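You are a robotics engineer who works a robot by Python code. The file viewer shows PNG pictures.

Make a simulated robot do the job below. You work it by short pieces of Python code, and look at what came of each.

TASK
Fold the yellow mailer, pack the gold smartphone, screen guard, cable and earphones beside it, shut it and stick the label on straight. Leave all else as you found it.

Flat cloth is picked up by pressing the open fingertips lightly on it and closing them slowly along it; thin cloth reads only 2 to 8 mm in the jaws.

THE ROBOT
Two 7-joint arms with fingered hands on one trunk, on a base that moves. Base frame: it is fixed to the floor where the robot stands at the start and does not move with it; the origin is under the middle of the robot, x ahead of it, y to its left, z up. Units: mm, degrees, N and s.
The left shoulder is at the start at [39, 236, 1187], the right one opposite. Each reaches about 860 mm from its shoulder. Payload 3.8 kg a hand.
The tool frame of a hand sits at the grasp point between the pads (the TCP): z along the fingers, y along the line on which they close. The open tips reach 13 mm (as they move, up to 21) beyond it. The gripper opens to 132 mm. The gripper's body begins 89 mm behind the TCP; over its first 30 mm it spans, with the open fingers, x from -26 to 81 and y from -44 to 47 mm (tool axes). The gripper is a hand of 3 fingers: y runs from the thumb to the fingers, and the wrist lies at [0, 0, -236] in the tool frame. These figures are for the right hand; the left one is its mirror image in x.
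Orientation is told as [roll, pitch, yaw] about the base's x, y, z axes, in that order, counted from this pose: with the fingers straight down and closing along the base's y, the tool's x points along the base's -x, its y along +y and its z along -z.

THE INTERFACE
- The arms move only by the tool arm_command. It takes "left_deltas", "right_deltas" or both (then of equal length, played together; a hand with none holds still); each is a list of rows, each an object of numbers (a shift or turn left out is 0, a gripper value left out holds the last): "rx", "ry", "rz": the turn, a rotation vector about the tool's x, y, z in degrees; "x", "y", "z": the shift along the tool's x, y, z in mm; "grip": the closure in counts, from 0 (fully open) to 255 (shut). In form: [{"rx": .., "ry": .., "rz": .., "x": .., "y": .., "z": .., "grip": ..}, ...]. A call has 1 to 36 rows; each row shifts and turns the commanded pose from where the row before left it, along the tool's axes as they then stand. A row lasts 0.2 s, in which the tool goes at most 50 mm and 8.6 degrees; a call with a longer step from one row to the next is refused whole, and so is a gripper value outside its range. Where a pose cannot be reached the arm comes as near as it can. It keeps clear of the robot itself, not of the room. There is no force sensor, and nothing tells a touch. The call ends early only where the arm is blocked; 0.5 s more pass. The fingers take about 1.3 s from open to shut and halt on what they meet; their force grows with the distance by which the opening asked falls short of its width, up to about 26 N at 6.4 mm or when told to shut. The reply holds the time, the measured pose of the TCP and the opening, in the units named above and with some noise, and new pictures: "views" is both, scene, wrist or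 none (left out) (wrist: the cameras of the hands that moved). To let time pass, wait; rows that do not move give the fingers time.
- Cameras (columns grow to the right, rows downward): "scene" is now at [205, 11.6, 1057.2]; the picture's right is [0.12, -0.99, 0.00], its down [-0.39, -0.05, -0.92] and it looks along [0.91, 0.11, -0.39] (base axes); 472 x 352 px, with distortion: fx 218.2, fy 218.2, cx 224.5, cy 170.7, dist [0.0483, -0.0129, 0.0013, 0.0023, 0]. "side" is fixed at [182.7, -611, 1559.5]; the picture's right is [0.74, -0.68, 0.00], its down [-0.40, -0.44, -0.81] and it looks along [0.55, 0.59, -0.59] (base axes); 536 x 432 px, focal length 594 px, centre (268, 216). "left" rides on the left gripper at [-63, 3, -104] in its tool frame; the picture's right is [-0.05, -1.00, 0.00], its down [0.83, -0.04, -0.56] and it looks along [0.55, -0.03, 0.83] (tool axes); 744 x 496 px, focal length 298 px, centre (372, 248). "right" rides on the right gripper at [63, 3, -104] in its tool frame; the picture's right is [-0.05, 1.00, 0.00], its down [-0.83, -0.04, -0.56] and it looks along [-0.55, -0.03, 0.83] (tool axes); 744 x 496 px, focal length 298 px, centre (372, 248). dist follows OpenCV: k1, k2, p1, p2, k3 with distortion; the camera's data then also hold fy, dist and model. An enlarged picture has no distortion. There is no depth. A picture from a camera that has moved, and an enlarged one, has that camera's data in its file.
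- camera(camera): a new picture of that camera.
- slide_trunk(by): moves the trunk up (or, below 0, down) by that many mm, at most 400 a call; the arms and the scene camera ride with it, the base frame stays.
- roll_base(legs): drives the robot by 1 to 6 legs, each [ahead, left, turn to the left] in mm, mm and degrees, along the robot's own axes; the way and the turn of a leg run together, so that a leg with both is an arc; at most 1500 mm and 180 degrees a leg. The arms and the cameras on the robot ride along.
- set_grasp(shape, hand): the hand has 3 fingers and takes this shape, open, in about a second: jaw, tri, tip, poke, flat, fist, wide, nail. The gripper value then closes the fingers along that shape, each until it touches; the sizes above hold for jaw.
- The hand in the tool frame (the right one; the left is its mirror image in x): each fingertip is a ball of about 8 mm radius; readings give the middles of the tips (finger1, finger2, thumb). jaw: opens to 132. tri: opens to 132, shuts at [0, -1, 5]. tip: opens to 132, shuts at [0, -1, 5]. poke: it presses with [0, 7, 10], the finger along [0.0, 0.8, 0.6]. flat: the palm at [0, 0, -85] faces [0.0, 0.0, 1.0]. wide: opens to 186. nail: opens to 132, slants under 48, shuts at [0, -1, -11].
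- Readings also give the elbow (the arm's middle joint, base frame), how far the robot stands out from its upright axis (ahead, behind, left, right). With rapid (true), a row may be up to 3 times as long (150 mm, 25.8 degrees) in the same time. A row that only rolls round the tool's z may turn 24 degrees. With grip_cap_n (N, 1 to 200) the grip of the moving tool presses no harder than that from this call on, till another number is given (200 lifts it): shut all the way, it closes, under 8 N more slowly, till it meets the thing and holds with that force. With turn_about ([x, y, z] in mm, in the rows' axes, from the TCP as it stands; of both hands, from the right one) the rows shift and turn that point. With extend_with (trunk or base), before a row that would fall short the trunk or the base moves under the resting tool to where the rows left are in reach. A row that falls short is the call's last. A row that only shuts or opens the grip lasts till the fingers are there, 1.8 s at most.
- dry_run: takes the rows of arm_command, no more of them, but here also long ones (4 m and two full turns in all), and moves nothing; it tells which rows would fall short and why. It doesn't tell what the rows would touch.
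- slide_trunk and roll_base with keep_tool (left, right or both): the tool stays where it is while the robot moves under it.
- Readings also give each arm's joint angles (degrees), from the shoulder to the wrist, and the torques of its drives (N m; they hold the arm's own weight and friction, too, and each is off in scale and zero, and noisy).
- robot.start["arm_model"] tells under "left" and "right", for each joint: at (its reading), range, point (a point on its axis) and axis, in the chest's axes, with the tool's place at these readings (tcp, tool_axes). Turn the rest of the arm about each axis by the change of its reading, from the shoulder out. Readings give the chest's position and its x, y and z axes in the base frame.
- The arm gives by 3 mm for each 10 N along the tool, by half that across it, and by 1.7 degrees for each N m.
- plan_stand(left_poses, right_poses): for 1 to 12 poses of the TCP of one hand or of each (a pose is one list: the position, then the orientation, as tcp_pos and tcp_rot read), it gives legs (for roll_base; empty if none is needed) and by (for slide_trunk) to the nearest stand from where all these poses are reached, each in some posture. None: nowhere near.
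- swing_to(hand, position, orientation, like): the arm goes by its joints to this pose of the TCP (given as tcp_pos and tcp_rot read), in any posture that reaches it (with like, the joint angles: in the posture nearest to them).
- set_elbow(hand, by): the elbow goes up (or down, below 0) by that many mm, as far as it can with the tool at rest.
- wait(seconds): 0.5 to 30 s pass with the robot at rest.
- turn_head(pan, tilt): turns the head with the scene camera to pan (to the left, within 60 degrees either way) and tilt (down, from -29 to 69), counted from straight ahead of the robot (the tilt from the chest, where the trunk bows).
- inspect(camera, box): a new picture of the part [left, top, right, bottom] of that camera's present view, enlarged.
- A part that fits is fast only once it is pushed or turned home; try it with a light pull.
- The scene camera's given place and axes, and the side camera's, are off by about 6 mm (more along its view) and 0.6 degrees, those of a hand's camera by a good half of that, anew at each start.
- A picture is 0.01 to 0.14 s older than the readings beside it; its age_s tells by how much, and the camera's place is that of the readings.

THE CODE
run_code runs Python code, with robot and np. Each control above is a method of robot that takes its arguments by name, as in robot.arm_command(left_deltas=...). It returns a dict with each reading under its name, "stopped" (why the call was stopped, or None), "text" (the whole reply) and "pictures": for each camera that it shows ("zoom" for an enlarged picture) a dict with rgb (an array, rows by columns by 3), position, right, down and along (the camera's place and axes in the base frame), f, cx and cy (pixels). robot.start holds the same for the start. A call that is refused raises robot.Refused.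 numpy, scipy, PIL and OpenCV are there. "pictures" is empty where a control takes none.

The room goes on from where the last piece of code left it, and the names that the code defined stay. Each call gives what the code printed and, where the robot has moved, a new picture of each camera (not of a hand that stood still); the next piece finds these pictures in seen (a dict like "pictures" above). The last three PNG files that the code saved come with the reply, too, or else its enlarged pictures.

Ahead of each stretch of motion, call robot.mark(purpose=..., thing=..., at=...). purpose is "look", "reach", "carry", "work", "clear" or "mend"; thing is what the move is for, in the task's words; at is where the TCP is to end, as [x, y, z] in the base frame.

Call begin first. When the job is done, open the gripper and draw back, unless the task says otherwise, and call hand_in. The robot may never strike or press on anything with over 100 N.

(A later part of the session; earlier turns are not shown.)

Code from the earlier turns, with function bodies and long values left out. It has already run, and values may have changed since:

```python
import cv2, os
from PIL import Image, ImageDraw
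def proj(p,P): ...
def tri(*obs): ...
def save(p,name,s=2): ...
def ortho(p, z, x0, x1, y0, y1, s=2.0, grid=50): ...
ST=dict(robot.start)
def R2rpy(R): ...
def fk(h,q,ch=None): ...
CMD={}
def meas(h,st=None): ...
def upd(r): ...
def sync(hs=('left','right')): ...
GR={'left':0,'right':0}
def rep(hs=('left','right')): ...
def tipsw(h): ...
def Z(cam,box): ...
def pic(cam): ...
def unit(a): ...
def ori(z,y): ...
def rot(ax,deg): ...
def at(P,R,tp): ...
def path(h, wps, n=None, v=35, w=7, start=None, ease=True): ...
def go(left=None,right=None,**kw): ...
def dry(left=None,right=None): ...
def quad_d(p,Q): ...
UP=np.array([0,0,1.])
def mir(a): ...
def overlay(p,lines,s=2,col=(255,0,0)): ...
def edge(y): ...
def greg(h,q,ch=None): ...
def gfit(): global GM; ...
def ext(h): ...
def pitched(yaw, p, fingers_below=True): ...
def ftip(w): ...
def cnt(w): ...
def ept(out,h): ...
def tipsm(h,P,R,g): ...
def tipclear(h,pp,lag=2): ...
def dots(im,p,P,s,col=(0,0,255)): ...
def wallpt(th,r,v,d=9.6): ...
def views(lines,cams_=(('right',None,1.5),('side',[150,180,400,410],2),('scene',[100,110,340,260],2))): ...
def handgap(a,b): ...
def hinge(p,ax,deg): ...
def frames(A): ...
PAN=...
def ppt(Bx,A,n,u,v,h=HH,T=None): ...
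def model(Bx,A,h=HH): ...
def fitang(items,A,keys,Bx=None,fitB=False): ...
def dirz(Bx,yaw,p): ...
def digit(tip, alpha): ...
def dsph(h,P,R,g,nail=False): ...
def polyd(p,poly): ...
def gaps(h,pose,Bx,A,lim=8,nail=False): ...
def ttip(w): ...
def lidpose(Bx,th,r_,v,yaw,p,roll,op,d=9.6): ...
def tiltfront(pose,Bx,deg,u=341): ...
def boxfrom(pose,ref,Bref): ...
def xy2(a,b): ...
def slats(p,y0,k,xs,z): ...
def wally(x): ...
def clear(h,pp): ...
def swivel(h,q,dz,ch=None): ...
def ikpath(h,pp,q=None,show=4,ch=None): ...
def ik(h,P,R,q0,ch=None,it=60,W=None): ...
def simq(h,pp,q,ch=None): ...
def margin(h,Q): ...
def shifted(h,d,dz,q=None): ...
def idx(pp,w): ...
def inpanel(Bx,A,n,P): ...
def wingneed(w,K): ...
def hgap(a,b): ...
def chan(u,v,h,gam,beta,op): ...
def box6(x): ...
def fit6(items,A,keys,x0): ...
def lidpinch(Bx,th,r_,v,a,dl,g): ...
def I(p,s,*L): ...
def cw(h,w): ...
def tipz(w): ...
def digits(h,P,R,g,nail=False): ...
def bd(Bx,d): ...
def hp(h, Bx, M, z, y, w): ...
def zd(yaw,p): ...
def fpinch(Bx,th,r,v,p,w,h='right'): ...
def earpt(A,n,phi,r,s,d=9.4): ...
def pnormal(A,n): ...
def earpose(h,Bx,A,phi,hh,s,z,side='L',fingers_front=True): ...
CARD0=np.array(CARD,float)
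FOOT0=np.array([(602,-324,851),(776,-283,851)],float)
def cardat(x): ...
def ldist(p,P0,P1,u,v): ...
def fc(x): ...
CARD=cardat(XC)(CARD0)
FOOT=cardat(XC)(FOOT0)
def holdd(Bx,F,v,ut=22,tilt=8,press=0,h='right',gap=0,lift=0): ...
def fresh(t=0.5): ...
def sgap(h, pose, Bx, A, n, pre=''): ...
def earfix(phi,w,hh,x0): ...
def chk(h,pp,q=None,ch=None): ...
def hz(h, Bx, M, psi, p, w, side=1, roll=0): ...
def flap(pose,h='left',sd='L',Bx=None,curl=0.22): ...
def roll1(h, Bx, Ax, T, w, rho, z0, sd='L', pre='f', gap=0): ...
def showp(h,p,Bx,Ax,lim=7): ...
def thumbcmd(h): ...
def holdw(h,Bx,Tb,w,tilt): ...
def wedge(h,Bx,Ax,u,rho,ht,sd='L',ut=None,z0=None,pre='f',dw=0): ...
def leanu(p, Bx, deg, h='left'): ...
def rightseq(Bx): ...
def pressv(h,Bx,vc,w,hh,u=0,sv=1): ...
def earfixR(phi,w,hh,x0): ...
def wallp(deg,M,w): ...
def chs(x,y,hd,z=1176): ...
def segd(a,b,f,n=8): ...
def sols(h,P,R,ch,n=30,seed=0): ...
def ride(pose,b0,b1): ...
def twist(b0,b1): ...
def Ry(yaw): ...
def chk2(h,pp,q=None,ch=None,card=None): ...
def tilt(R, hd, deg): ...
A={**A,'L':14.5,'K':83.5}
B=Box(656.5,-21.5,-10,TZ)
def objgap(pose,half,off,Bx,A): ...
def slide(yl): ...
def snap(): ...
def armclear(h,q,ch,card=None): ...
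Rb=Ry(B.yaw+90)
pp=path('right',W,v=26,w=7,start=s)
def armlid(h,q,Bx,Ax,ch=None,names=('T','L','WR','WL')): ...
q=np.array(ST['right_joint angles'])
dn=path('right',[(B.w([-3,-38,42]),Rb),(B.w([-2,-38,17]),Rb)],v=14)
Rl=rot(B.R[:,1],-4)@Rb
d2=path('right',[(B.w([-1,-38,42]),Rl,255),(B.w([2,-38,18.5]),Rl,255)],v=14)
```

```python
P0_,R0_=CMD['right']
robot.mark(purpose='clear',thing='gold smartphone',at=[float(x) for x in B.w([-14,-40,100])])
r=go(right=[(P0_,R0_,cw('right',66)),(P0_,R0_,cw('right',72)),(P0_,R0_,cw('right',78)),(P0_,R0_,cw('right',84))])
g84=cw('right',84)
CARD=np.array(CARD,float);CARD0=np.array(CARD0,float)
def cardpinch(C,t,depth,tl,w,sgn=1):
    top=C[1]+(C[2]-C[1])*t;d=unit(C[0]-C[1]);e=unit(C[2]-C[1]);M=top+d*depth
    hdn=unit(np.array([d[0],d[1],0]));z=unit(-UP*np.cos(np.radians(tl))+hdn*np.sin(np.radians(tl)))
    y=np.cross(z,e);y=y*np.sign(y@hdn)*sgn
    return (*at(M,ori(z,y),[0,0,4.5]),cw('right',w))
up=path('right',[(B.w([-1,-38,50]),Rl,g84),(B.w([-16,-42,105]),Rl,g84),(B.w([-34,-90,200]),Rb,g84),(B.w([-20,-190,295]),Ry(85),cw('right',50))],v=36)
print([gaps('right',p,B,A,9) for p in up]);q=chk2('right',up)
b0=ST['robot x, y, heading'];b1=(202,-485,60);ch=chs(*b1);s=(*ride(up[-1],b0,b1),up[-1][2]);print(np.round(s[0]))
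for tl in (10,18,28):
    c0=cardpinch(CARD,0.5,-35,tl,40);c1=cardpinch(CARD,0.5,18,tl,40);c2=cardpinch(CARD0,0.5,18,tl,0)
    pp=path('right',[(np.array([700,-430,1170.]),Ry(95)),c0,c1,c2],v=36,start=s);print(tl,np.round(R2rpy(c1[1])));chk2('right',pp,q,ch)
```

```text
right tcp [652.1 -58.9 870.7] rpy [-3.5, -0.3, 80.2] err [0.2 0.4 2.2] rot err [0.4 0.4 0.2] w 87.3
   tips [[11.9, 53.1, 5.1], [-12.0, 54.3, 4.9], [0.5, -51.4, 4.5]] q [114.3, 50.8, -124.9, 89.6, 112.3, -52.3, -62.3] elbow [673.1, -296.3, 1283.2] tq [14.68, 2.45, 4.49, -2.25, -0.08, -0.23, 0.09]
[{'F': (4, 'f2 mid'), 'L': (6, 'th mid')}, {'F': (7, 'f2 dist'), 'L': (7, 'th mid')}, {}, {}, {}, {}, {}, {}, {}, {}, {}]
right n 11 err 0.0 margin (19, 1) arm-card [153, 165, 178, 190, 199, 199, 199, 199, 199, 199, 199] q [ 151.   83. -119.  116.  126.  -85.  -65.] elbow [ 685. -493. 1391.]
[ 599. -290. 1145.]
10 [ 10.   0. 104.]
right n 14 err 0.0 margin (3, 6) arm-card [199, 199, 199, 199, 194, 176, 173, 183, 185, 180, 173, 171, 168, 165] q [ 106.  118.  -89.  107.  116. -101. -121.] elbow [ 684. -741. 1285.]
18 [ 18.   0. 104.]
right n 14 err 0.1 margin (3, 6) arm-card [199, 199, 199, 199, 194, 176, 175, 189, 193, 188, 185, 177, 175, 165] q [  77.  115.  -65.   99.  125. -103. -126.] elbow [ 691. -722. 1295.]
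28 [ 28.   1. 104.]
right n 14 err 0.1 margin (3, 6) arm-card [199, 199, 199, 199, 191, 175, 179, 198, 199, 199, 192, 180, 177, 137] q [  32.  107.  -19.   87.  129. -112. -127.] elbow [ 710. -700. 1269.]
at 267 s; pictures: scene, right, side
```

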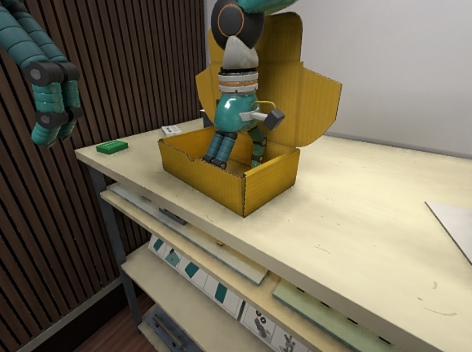

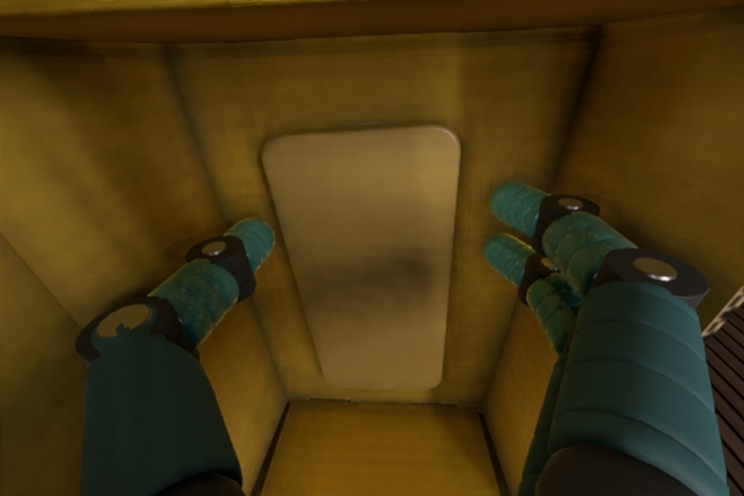

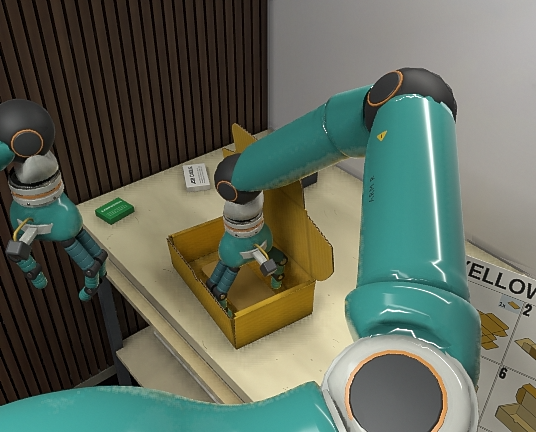

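```python
for tl in (6,12):
    c0=cardpinch(CARD,0.5,-32,tl,45);c1=cardpinch(CARD,0.5,16,tl,45);c2=cardpinch(CARD0,0.5,16,tl,0)
    pp=path('right',[(B.w([-1,-38,50]),Rl,g84),(B.w([-16,-42,105]),Rl,g84),(B.w([-34,-90,200]),Rb,g84),(B.w([0,-200,290]),Ry(86),cw('right',50)),(np.array([720,-400,1150.]),Ry(96),cw('right',45)),c0],v=42)
    q=chk2('right',pp);chk2('right',path('right',[c1,c2],start=pp[-1],v=15),q);clear('right',pp);print([gaps('right',p,B,A,14) for p in pp[2:10]])
    print(dry(right=pp+path('right',[c1,c2],start=pp[-1],v=25))['text'][:200])
```

```text
right n 20 err 0.0 margin (3, 6) arm-card [154, 166, 179, 191, 199, 199, 199, 199, 199, 199, 199, 189, 163, 138, 152, 168, 183, 188, 190, 190] q [ 104.  137.  -80.  104.  113. -111. -141.] elbow [ 619. -731. 1274.]
right n 9 err 0.0 margin (4, 2) arm-card [189, 187, 181, 177, 177, 177, 176, 175, 174] q [ 104.  134.  -85.  114.  114. -102. -130.] elbow [ 631. -721. 1274.]
right clear {'card': 27, 'printer': 234, 'table': 27, 'wall': 176}
[{'L': (12, 'th mid')}, {}, {}, {}, {}, {}, {}, {}]
every row is in reach
right fingertips at the last pose, as now bent (base frame): [[719.0, -505.0, 1090.0], [712.0, -482.0, 1090.0], [817.0, -470.0, 1080.0]]
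every row is in reach
right fingertips at the last pose, as now bent (base frame): [[719.0, -505.0, 1090.0], [712.0, -482.0, 1090.0], [817.0, -470.0, 1080.0]]
right n 20 err 0.0 margin (3, 6) arm-card [154, 166, 179, 191, 199, 199, 199, 199, 199, 199, 199, 189, 163, 138, 152, 169, 185, 191, 194, 195] q [  95.  134.  -76.   99.  118. -112. -144.] elbow [ 626. -717. 1293.]
right n 9 err 0.0 margin (5, 6) arm-card [195, 190, 182, 178, 178, 178, 177, 177, 176] q [  94.  132.  -80.  108.  119. -102. -133.] elbow [ 639. -707. 1292.]
right clear {'card': 30, 'printer': 234, 'table': 27, 'wall': 152}
[{'L': (12, 'th mid')}, {}, {}, {}, {}, {}, {}, {}]
every row is in reach
right fingertips at the last pose, as now bent (base frame): [[720.0, -505.0, 1095.0], [713.0, -482.0, 1096.0], [816.0, -470.0, 1075.0]]
every row is in reach
right fingertips at the last pose, as now bent (base frame): [[720.0, -505.0, 1095.0], [713.0, -482.0, 1096.0], [816.0, -470.0, 1075.0]]
at 267 s; pictures: scene, side
```

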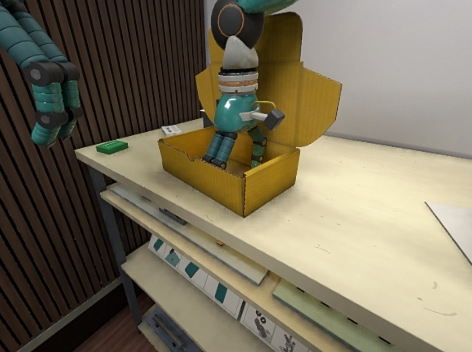

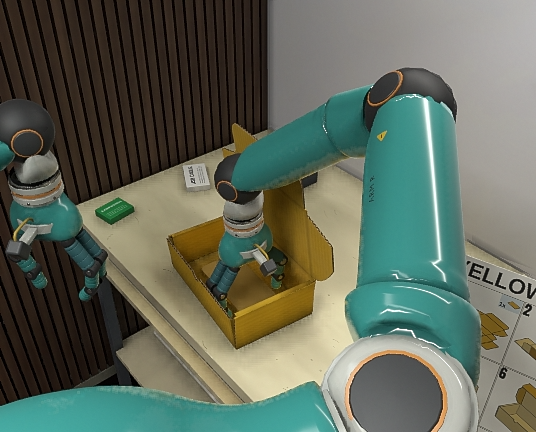

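```python
tl=11;tc=0.42
c0=cardpinch(CARD,tc,-28,tl,45)
pp=path('right',[(B.w([-1,-38,50]),Rl,g84),(B.w([-17,-42,105]),Rl,g84),(B.w([-35,-90,200]),Rb,g84),(B.w([0,-200,290]),Ry(86),cw('right',50)),(np.array([720,-390,1150.]),Ry(96),cw('right',45)),c0],v=42)
robot.mark(purpose='mend',thing='instruction card',at=[float(x) for x in cardpinch(CARD,tc,16,tl,45)[0]])
r=go(right=pp)
V=views([list(CARD)+[CARD[0]],list(FOOT),list(CARD0)+[CARD0[0]]],(('right',None,1.5),('side',None,2)))
```

```text
right tcp [ 780.  -505.5 1128.2] rpy [10.9, 0.0, 104.3] err [-1.6 -3.3 -0.9] rot err [ 0.3 -0.   0.1] w 46.1
   tips [[12.2, 29.9, 4.1], [-12.3, 31.4, 5.5], [-0.4, -30.9, 3.9]] q [110.6, 132.3, -84.3, 103.3, 114.7, -115.1, -135.2] elbow [644.3, -712.9, 1266.2] tq [1.92, -3.1, 6.47, -1.51, 0.0, -0.17, 0.17]
at 272 s; pictures: scene, right, side, a.png, b.png
```

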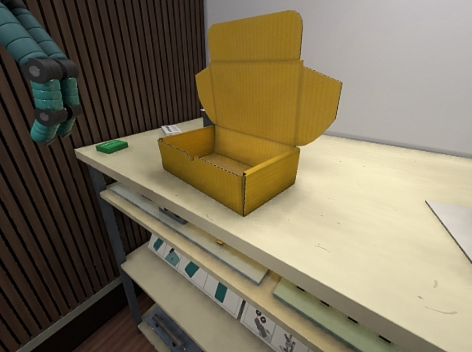

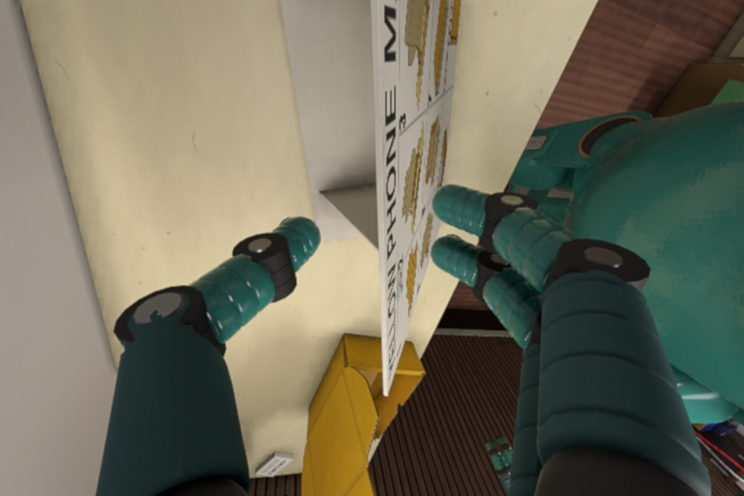

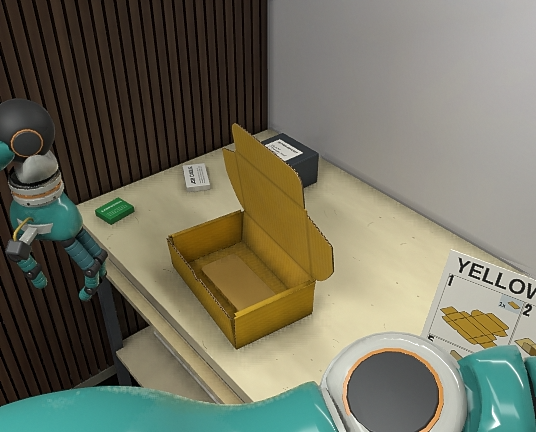

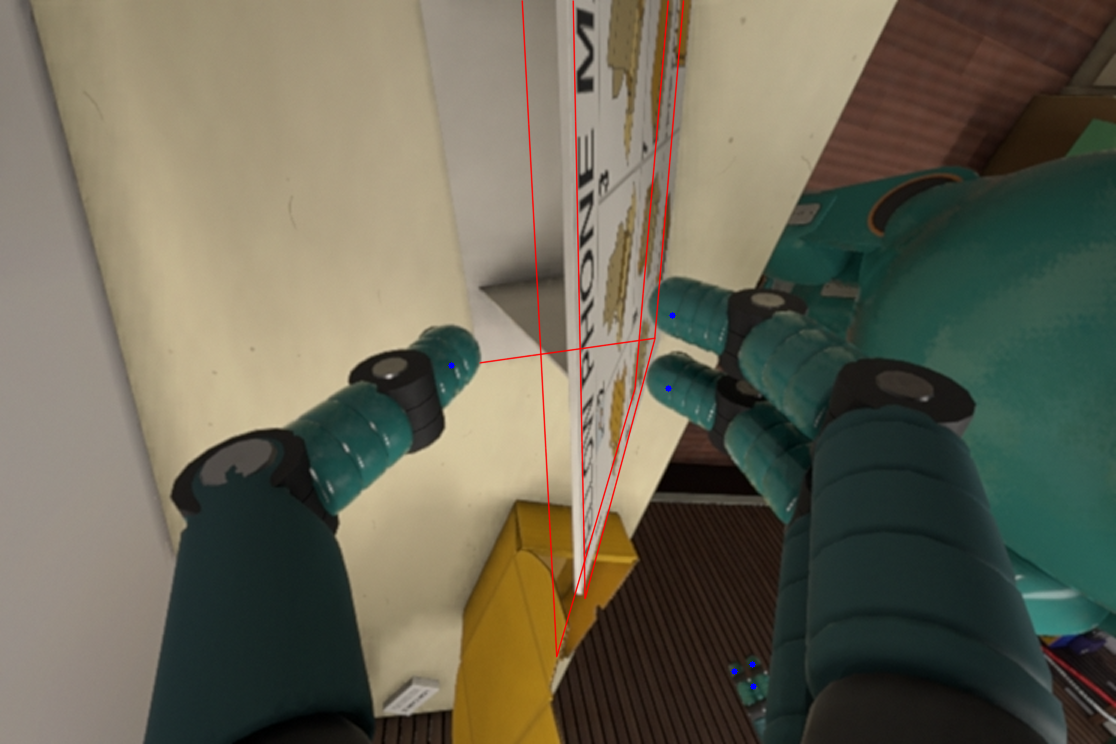

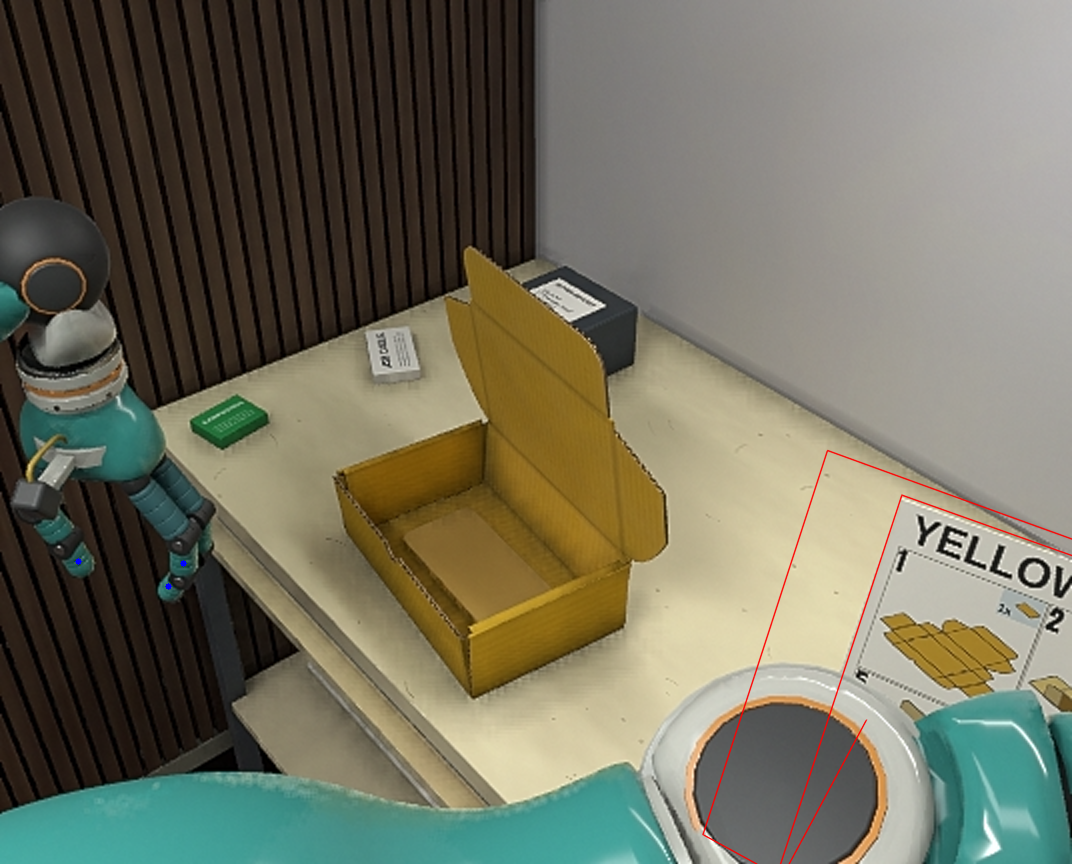

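```python
off=np.array([3.5,3.5,0])
c1=cardpinch(CARD,tc,16,tl,40);c1=(c1[0]+off,c1[1],c1[2]);c2=cardpinch(CARD0,tc,16,tl,0);c2=(c2[0]+off+[0,0,0.5],c2[1],255)
r=go(right=path('right',[c1],n=4)+[(c1[0],c1[1],255)],grip_cap_n=12)
print(ext('right'))
if ST['right_width']<12:
    robot.mark(purpose='mend',thing='instruction card',at=[float(x) for x in c2[0]])
    r=go(right=path('right',[c2],n=7));print(ext('right'))
V=views([list(CARD0)+[CARD0[0]],list(FOOT0)],(('right',None,1.5),('side',None,2),('scene',None,2)))
```

```text
right tcp [ 764.3 -505.1 1089.7] rpy [10.8, 0.1, 104.2] err [-0.6 -0.8 -0.6] rot err [ 0.2 -0.2  0. ] w 0.8
   tips [[12.4, 7.7, 5.1], [-11.9, 8.7, 5.6], [0.7, -9.1, 4.2]] q [102.2, 136.1, -85.1, 110.5, 115.9, -105.4, -135.7] elbow [625.4, -723.5, 1273.1] tq [0.7, -0.95, 6.13, -2.23, 0.1, -0.18, 0.11]
[-0.2  0.  -0.2]
right tcp [ 765.3 -448.3 1090. ] rpy [11.1, 0.3, 103.4] err [-0.2 -1.4 -0.8] rot err [-0.1  0.1  0.4] w 0.0
   tips [[12.0, 7.0, 5.4], [-11.9, 8.7, 5.6], [0.7, -9.1, 4.2]] q [101.3, 127.4, -83.2, 109.4, 118.0, -103.1, -127.1] elbow [655.3, -689.3, 1279.8] tq [2.62, -0.59, 6.6, -2.48, 0.08, 0.0, 0.16]
[-0.8 -0.7 -0.8]
at 277 s; pictures: scene, right, side, a.png, b.png, c.png
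```

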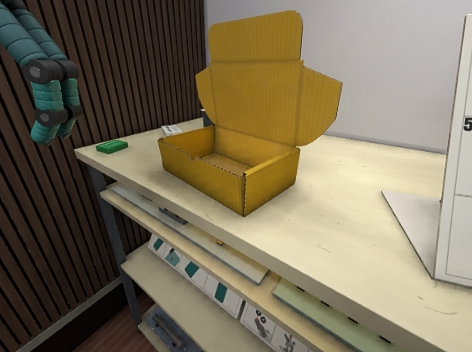

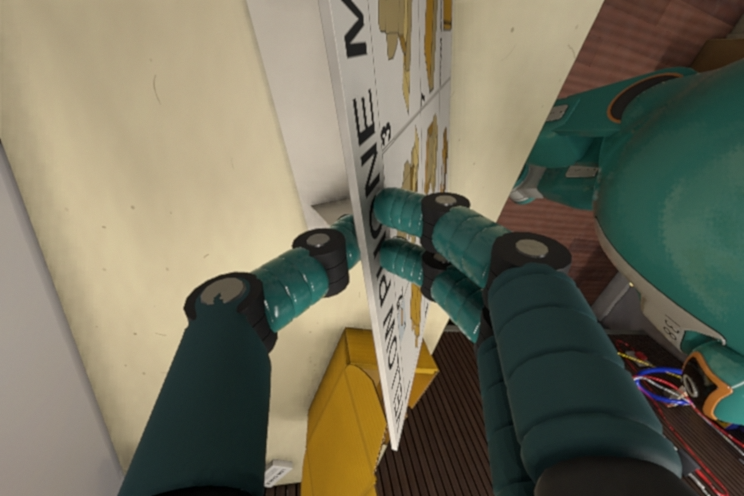

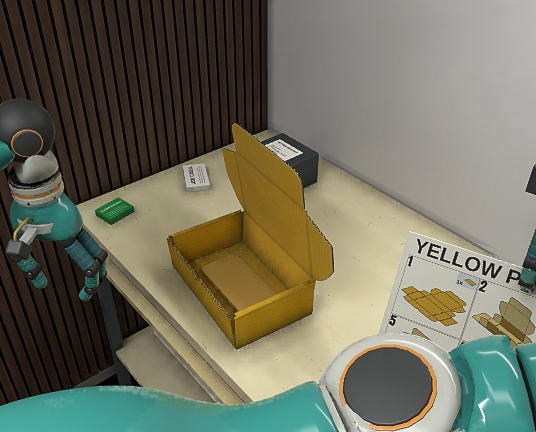

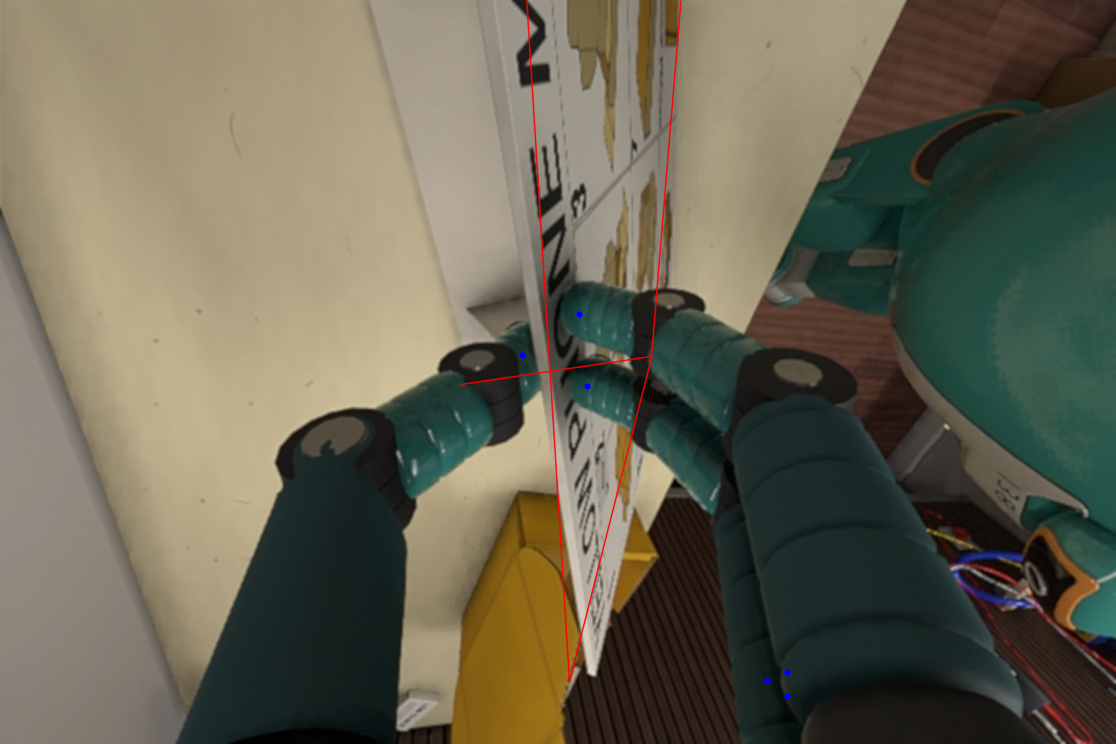

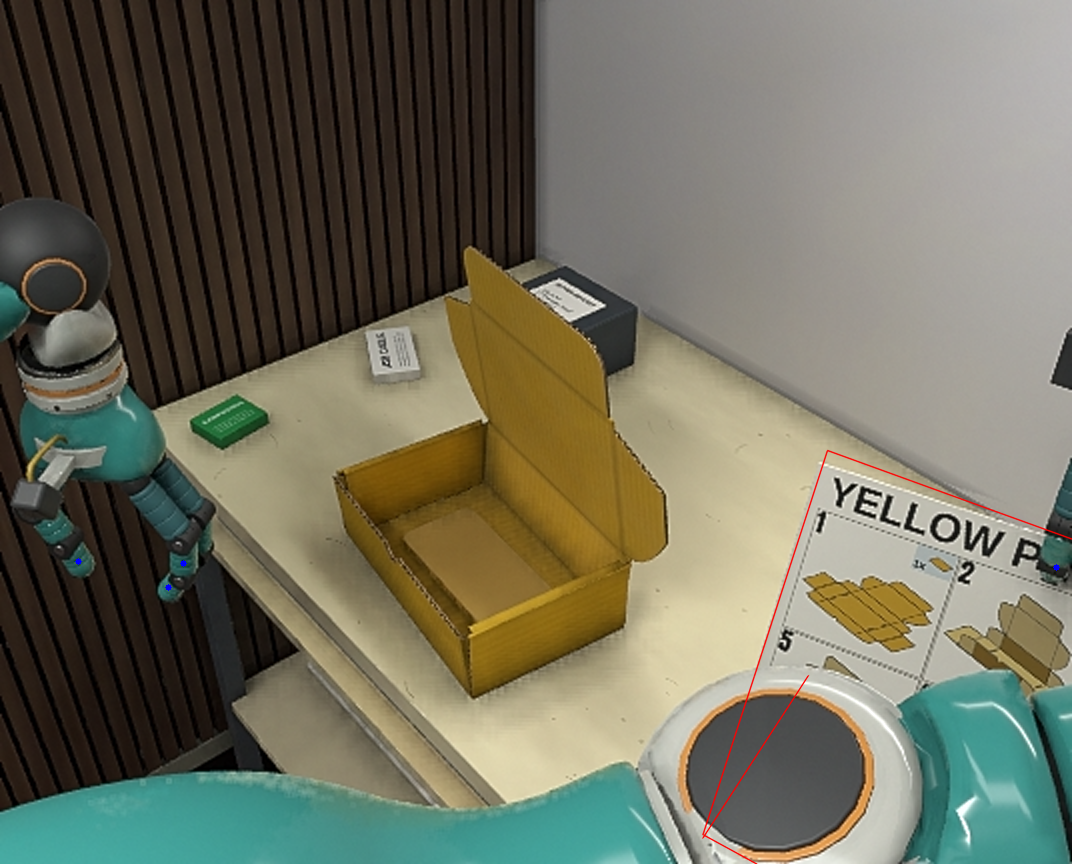

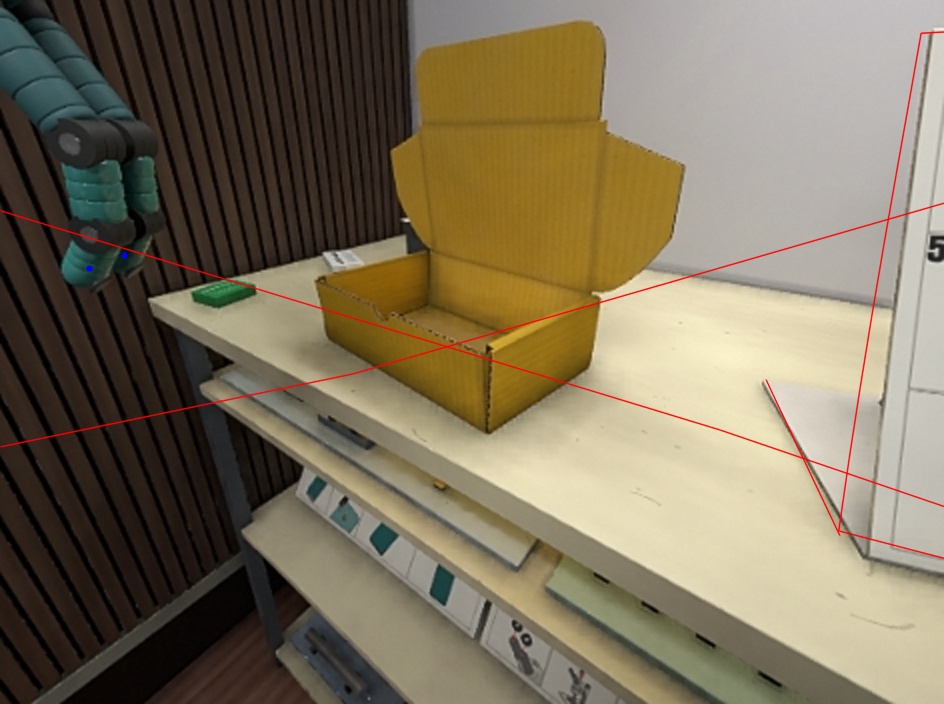

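```python
zc=Z('scene',[370,170,472,300]);save(zc,'a.png',2)
ps=pic('side');pr_=pic('right');print(tri((ps,410.5,232),(pr_,592/1.5,674/1.5)))
c=np.array([770,-450,0.]);M=rot(UP,3.0)
CARD=np.array([M@(p-c)+c+[0,-2,0] for p in CARD0]);FOOT=np.array([M@(np.array(p)-c)+c+[0,-2,0] for p in FOOT0]);print(np.round(CARD),np.round(FOOT))
Image.fromarray(overlay(zc,[list(CARD[:2]),list(FOOT)],2)).save('a.png')
q0=np.array(ST['right_joint angles']);b0=ST['robot x, y, heading']
for b1 in ((202,-490,60),(200,-520,50),(197,-560,40),(195,-600,30),(190,-650,20)):
    ch=chs(*b1);o=[]
    for P in ([785,-830,863],[785,-965,856]):
        q,e,ea,el=ik('right',np.array(P,float),Ry(87),np.array([60,80,-80,70,105,-70,-140.]),ch);o.append((round(e),np.round(q).tolist(),round(armclear('right',q,ch))))
    print(b1,o,np.round(ride(CMD['right'],b0,b1)[0]))
```

```text
(array([ 721.20885009, -293.14075295, 1098.17536584]), [1.2, 1.2])
[[ 597. -334.  853.]
 [ 724. -294. 1100.]
 [ 830. -667. 1100.]
 [ 703. -707.  853.]] [[ 596. -335.  851.]
 [ 767. -285.  851.]]
(202, -490, 60) [(0, [75.0, 142.0, -130.0, 100.0, 123.0, -41.0, -169.0], 124), (31, [90.0, 144.0, -143.0, 83.0, 113.0, -47.0, -169.0], 190)] [ 761. -537. 1091.]
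(200, -520, 50) [(0, [45.0, 127.0, -96.0, 104.0, 127.0, -36.0, -160.0], 124), (5, [110.0, 144.0, -137.0, 84.0, 100.0, -62.0, -169.0], 242)] [ 742. -663. 1091.]
(197, -560, 40) [(0, [52.0, 114.0, -81.0, 103.0, 108.0, -51.0, -139.0], 124), (0, [72.0, 119.0, -114.0, 89.0, 122.0, -47.0, -169.0], 254)] [ 706. -795. 1091.]
(195, -600, 30) [(0, [65.0, 95.0, -77.0, 98.0, 97.0, -65.0, -130.0], 124), (0, [54.0, 105.0, -78.0, 89.0, 109.0, -57.0, -154.0], 254)] [ 656. -920. 1091.]
(190, -650, 20) [(0, [76.0, 73.0, -78.0, 87.0, 92.0, -73.0, -127.0], 124), (0, [68.0, 86.0, -77.0, 84.0, 98.0, -68.0, -145.0], 254)] [  588. -1045.  1091.]
at 277 s; pictures: a.png
```

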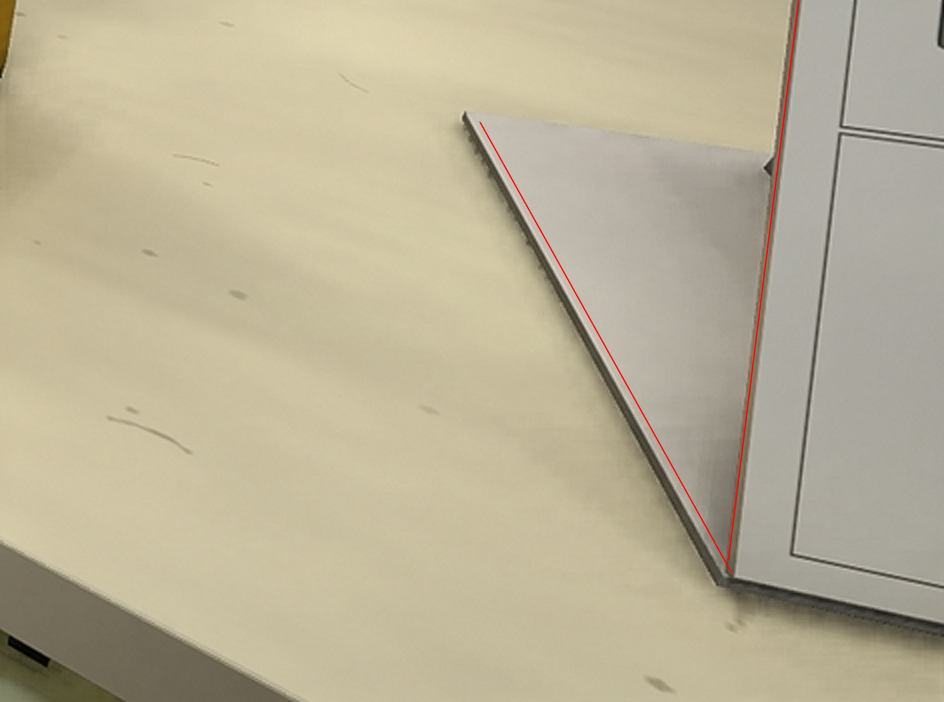

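```python
P0_,R0_=CMD['right'];g45=cw('right',45)
o=(P0_,R0_,g45);up=[o]+path('right',[(P0_+[8,0,25],R0_,g45),(P0_+[-5,-10,50],Ry(104),g45)],n=3,start=o)
q=chk2('right',up);clear('right',up[1:])
b1=(195,-600,30)
def ridechk(b0,b1,pl,pr,ql,qr,n=7):
    for t in np.linspace(0,1,n):
        tw=np.array(twist(b0,b1))*t;th=np.radians(tw[2]);k=1 if abs(th)<1e-6 else np.sin(th/2)/(th/2)
        d=rot(UP,b0[2]+tw[2]/2)@np.array([tw[0],tw[1],0])*k;bb=(b0[0]+d[0],b0[1]+d[1],b0[2]+tw[2])
        o=[np.round(bb).tolist(),round(edge(bb[1])-bb[0])]
        for h,p,q in (('left',pl,ql),('right',pr,qr)):
            p2=(*ride(p,b0,bb),p[2]);S=dsph(h,*p2);e=fk(h,q,chs(*bb))[2][3]
            o+=[h,np.round(p2[0]).tolist(),'card',round(min(quad_d(c,CARD)-r for c,r,_ in S)),round(armclear(h,q,chs(*bb))),gaps(h,p2,B,A,30),'wall',round(wally(e[0])-e[1]-55)]
        print(*o)
ridechk(b0,b1,(*CMD['left'],GR['left']),up[-1],ST['left_joint angles'],q)
print(robot.plan_stand(right_poses=[[785,-830,863,0,0,87],[785,-975,856,0,0,87]])['text'])
```

```text
right n 4 err 0.0 margin (6, 6) arm-card [173, 178, 191, 199] q [ 106.  132.  -74.  115.  115. -107. -124.] elbow [ 638. -711. 1277.]
right clear {'card': 22, 'printer': 581, 'table': 247, 'wall': 178}
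[207.0, -400.0, 60.0] 306 left [385.0, 25.0, 1005.0] card 377 447 {} wall 318 right [761.0, -457.0, 1141.0] card 34 208 {} wall 1070
[212.0, -434.0, 55.0] 299 left [427.0, -25.0, 1005.0] card 312 386 {} wall 341 right [759.0, -538.0, 1141.0] card 29 229 {} wall 1141
[214.0, -467.0, 50.0] 295 left [464.0, -79.0, 1005.0] card 248 329 {} wall 367 right [750.0, -619.0, 1141.0] card 42 250 {} wall 1209
[214.0, -501.0, 45.0] 293 left [496.0, -136.0, 1005.0] card 188 276 {} wall 398 right [734.0, -699.0, 1141.0] card 73 267 {} wall 1276
[211.0, -534.0, 40.0] 295 left [524.0, -196.0, 1005.0] card 134 232 {} wall 432 right [712.0, -777.0, 1141.0] card 138 295 {} wall 1339
[204.0, -568.0, 35.0] 299 left [546.0, -257.0, 1005.0] card 92 201 {} wall 470 right [682.0, -853.0, 1141.0] card 215 340 {} wall 1399
[195.0, -600.0, 30.0] 307 left [562.0, -321.0, 1005.0] card 83 190 {} wall 510 right [646.0, -926.0, 1141.0] card 293 396 {} wall 1454
legs: [[-150.0, -75.0, 0.0]]
by: 0.0
at 277 s; pictures: scene, side
```

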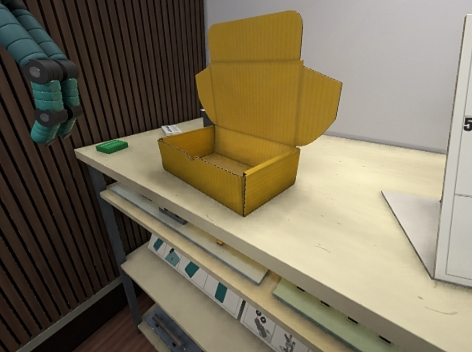

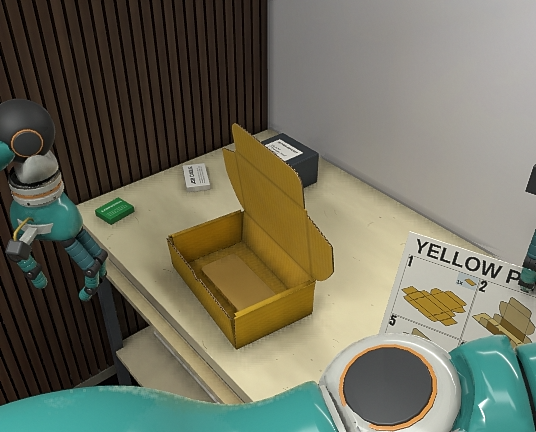

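```python
robot.mark(purpose='clear',thing='instruction card',at=[float(x) for x in up[-1][0]])
r=go(right=up)
b0=ST['robot x, y, heading'];b1=(168,-600,30)
robot.mark(purpose='reach',thing='screen guard',at=[785,-830,863])
r=upd(robot.roll_base(legs=[twist(b0,b1)]));sync();rep();print(ST['robot x, y, heading'],ST['chest position'],ST['stands out'])
```

```text
right tcp [ 759.4 -458.  1139.6] rpy [-0.2, 0.0, 103.8] err [-1.1 -1.1 -1.2] rot err [ 0.  -0.2 -0.2] w 44.6
   tips [[11.6, 30.0, 4.5], [-12.4, 29.3, 5.0], [-0.4, -32.5, 3.6]] q [104.7, 132.7, -73.4, 115.6, 114.8, -106.7, -124.0] elbow [637.6, -713.2, 1279.0] tq [1.62, -0.59, 5.97, -2.22, 0.06, -0.19, 0.09]
left tcp [ 537.7 -322.6 1006.3] rpy [0.0, 0.1, -173.8] err [0. 0. 0.] rot err [0. 0. 0.] w 54.9
   tips [[-12.3, 35.1, 4.3], [12.0, 34.8, 5.0], [-0.8, -36.7, 4.0]] q [96.4, 42.2, -65.2, 95.7, -86.7, 97.0, 140.3] elbow [304.0, -136.2, 1205.9] tq [15.36, 5.56, 7.83, 0.1, -0.04, 0.02, 0.19]
right tcp [ 618.1 -928.4 1139.9] rpy [-0.3, -0.1, 73.6] err [0. 0. 0.] rot err [0. 0. 0.] w 44.6
   tips [[11.6, 30.0, 4.5], [-12.4, 29.3, 5.0], [-0.4, -32.5, 3.6]] q [104.6, 132.6, -73.5, 115.4, 114.9, -106.7, -124.1] elbow [382.5, -1088.3, 1276.5] tq [1.08, -1.49, 5.5, -2.52, -0.03, -0.03, 0.12]
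[172.0, -594.9, 29.9] [163.0, -600.0, 1171.7] [503.0, 280.0, 392.0, 599.0]
at 281 s; pictures: scene, right, left, side
```

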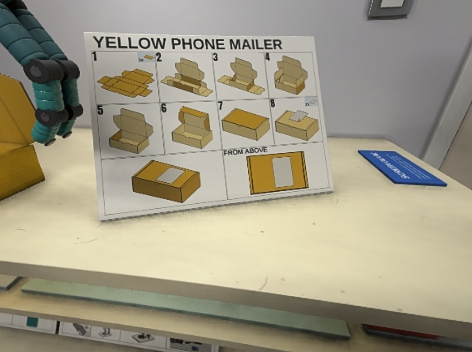

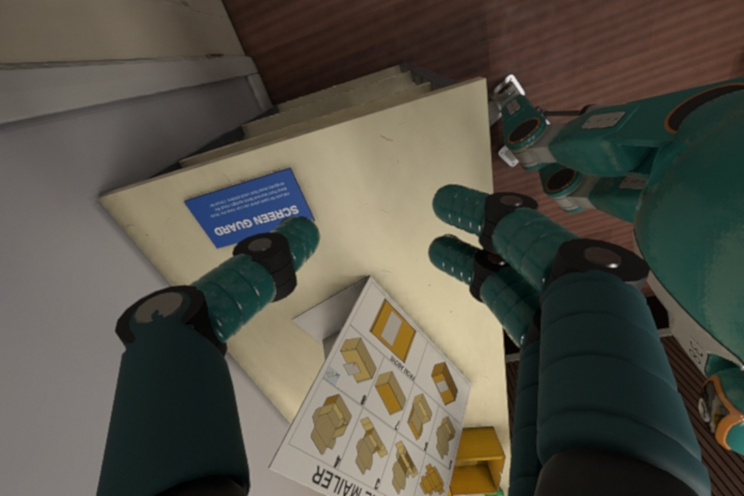

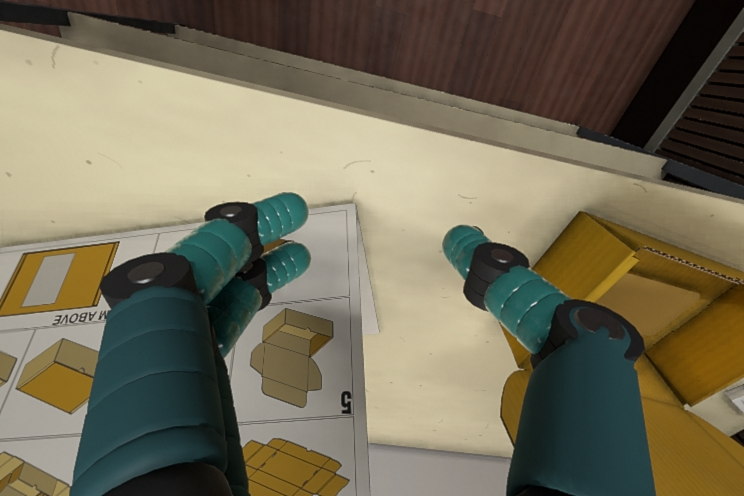

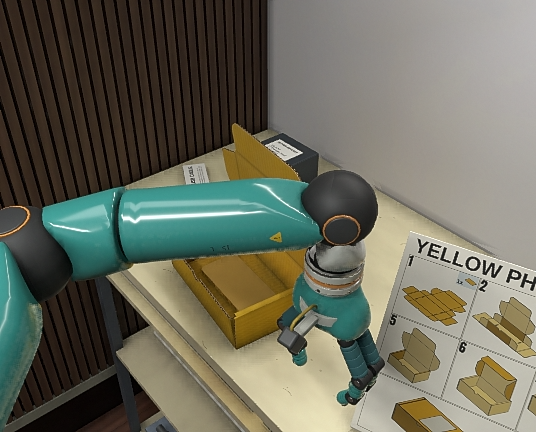

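```python
zg=Z('right',[90,60,400,270]);Image.fromarray(ortho(zg,855,680,960,-980,-740,4,20)).save('a.png')
zs=Z('scene',[355,130,472,215]);save(zs,'b.png',2)
zc=Z('scene',[205,90,340,205]);
# rectify card
C=CARD;n_=900;uu,vv=np.meshgrid(np.linspace(0.45,1.03,n_),np.linspace(0.3,1.03,800))
P=C[1]+uu[...,None]*(C[2]-C[1])+vv[...,None]*(C[0]-C[1]);uv=proj(zc,P.reshape(-1,3)).astype(np.float32)-.5
Image.fromarray(cv2.remap(zc['rgb'],uv[:,0].reshape(uu.shape),uv[:,1].reshape(uu.shape),cv2.INTER_CUBIC)).save('c.png')
```

```text
at 281 s; pictures: a.png, b.png, c.png
```

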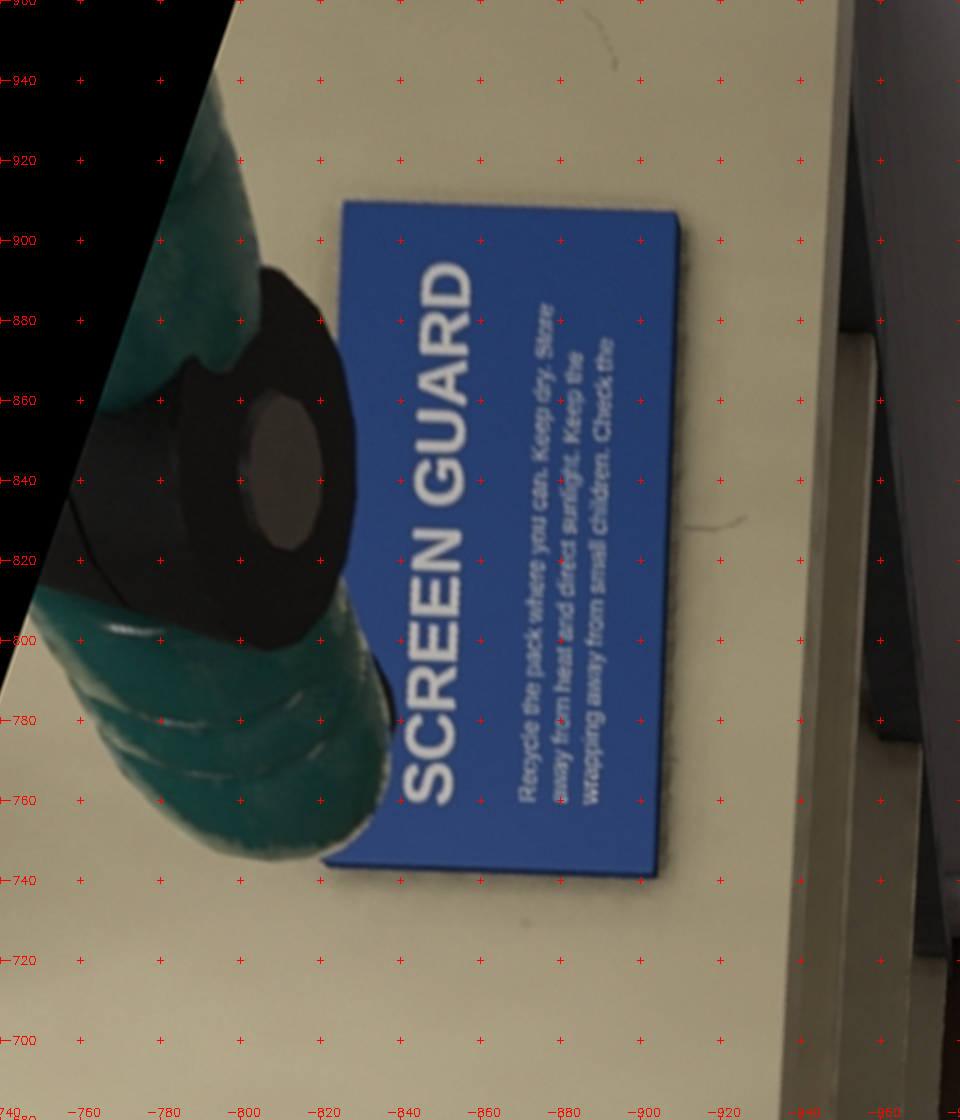

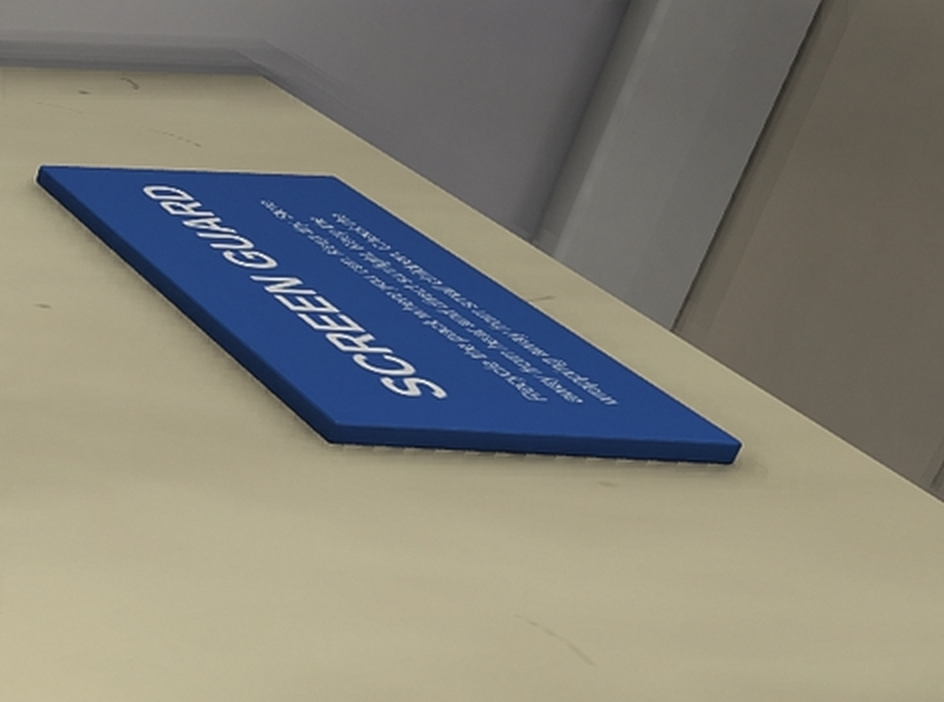

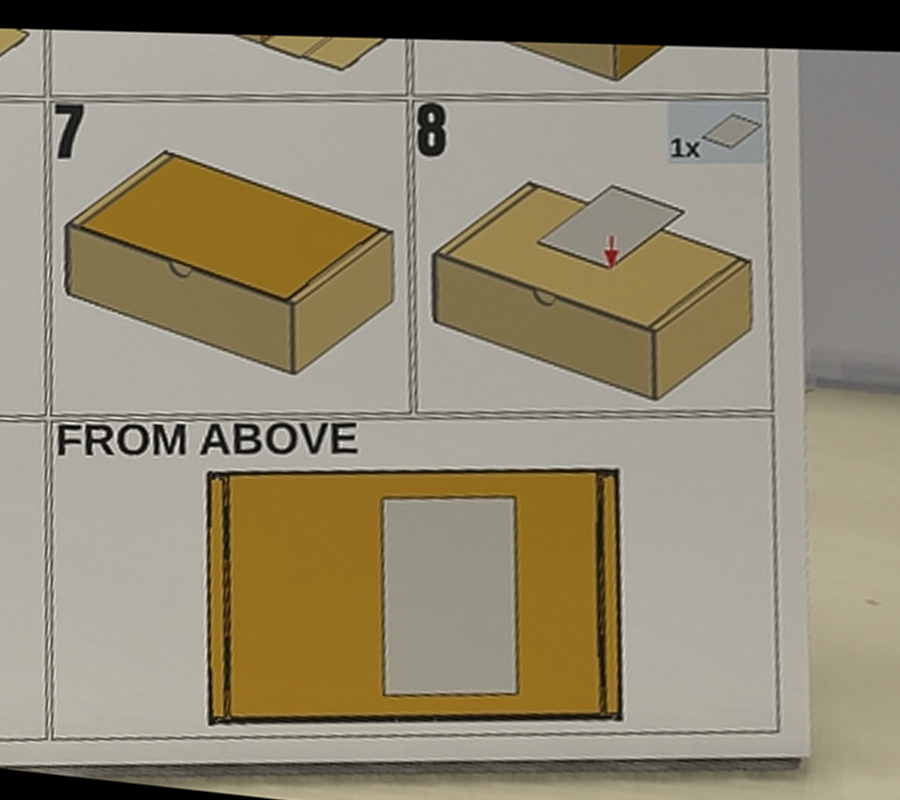

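```python
GC=np.array([825.5,-864.5,863.]);yg=-2.2;G1=GC+Ry(yg)@np.array([37,0,0]);print(G1)
g98=cw('right',98)
pp=path('right',[(np.array([720,-895,1030.]),Ry(35),cw('right',75)),(G1+[0,0,45],Ry(yg),g98)],v=42,w=8)
q=chk2('right',pp);clear('right',pp)
E1=np.array([800,-964,863.])
sl=path('right',[(G1,Ry(yg)),(np.array([793,-880,863.]),Ry(45)),(np.array([800,-910,863.]),Ry(84)),(E1,Ry(87))],v=20,start=pp[-1]);chk2('right',sl,q)
robot.mark(purpose='reach',thing='screen guard',at=[float(x) for x in G1])
r=go(right=pp)
pr_=pic('right');Image.fromarray(ortho(pr_,855,700,930,-980,-780,4,20)).save('a.png')
```

```text
[ 788.52727209 -863.07965106  863.        ]
right n 11 err 0.0 margin (11, 6) arm-card [199, 199, 199, 199, 199, 199, 199, 199, 191, 176, 166] q [ 86.  99. -95.  91. 105. -68. -52.] elbow [  547. -1003.  1251.]
right clear {'card': 101, 'printer': 912, 'table': 46, 'wall': 183}
right n 20 err 0.1 margin (12, 7) arm-card [162, 158, 156, 156, 157, 159, 161, 164, 167, 171, 174, 178, 182, 187, 192, 199, 199, 199, 199, 199] q [  73.  100.  -95.   78.  113.  -60. -160.] elbow [  539. -1015.  1236.]
right tcp [ 787.9 -861.9  909. ] rpy [0.4, 0.3, -2.3] err [-0.6  1.2  1. ] rot err [ 0.4  0.3 -0.1] w 95.6
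   tips [[12.3, 57.1, 6.3], [-12.0, 57.1, 5.4], [0.2, -59.0, 3.3]] q [83.3, 98.6, -93.2, 90.4, 105.5, -67.7, -51.9] elbow [541.9, -1004.8, 1251.6] tq [8.11, 5.82, 6.6, -2.31, 0.03, -0.08, 0.1]
at 284 s; pictures: scene, right, side, a.png
```

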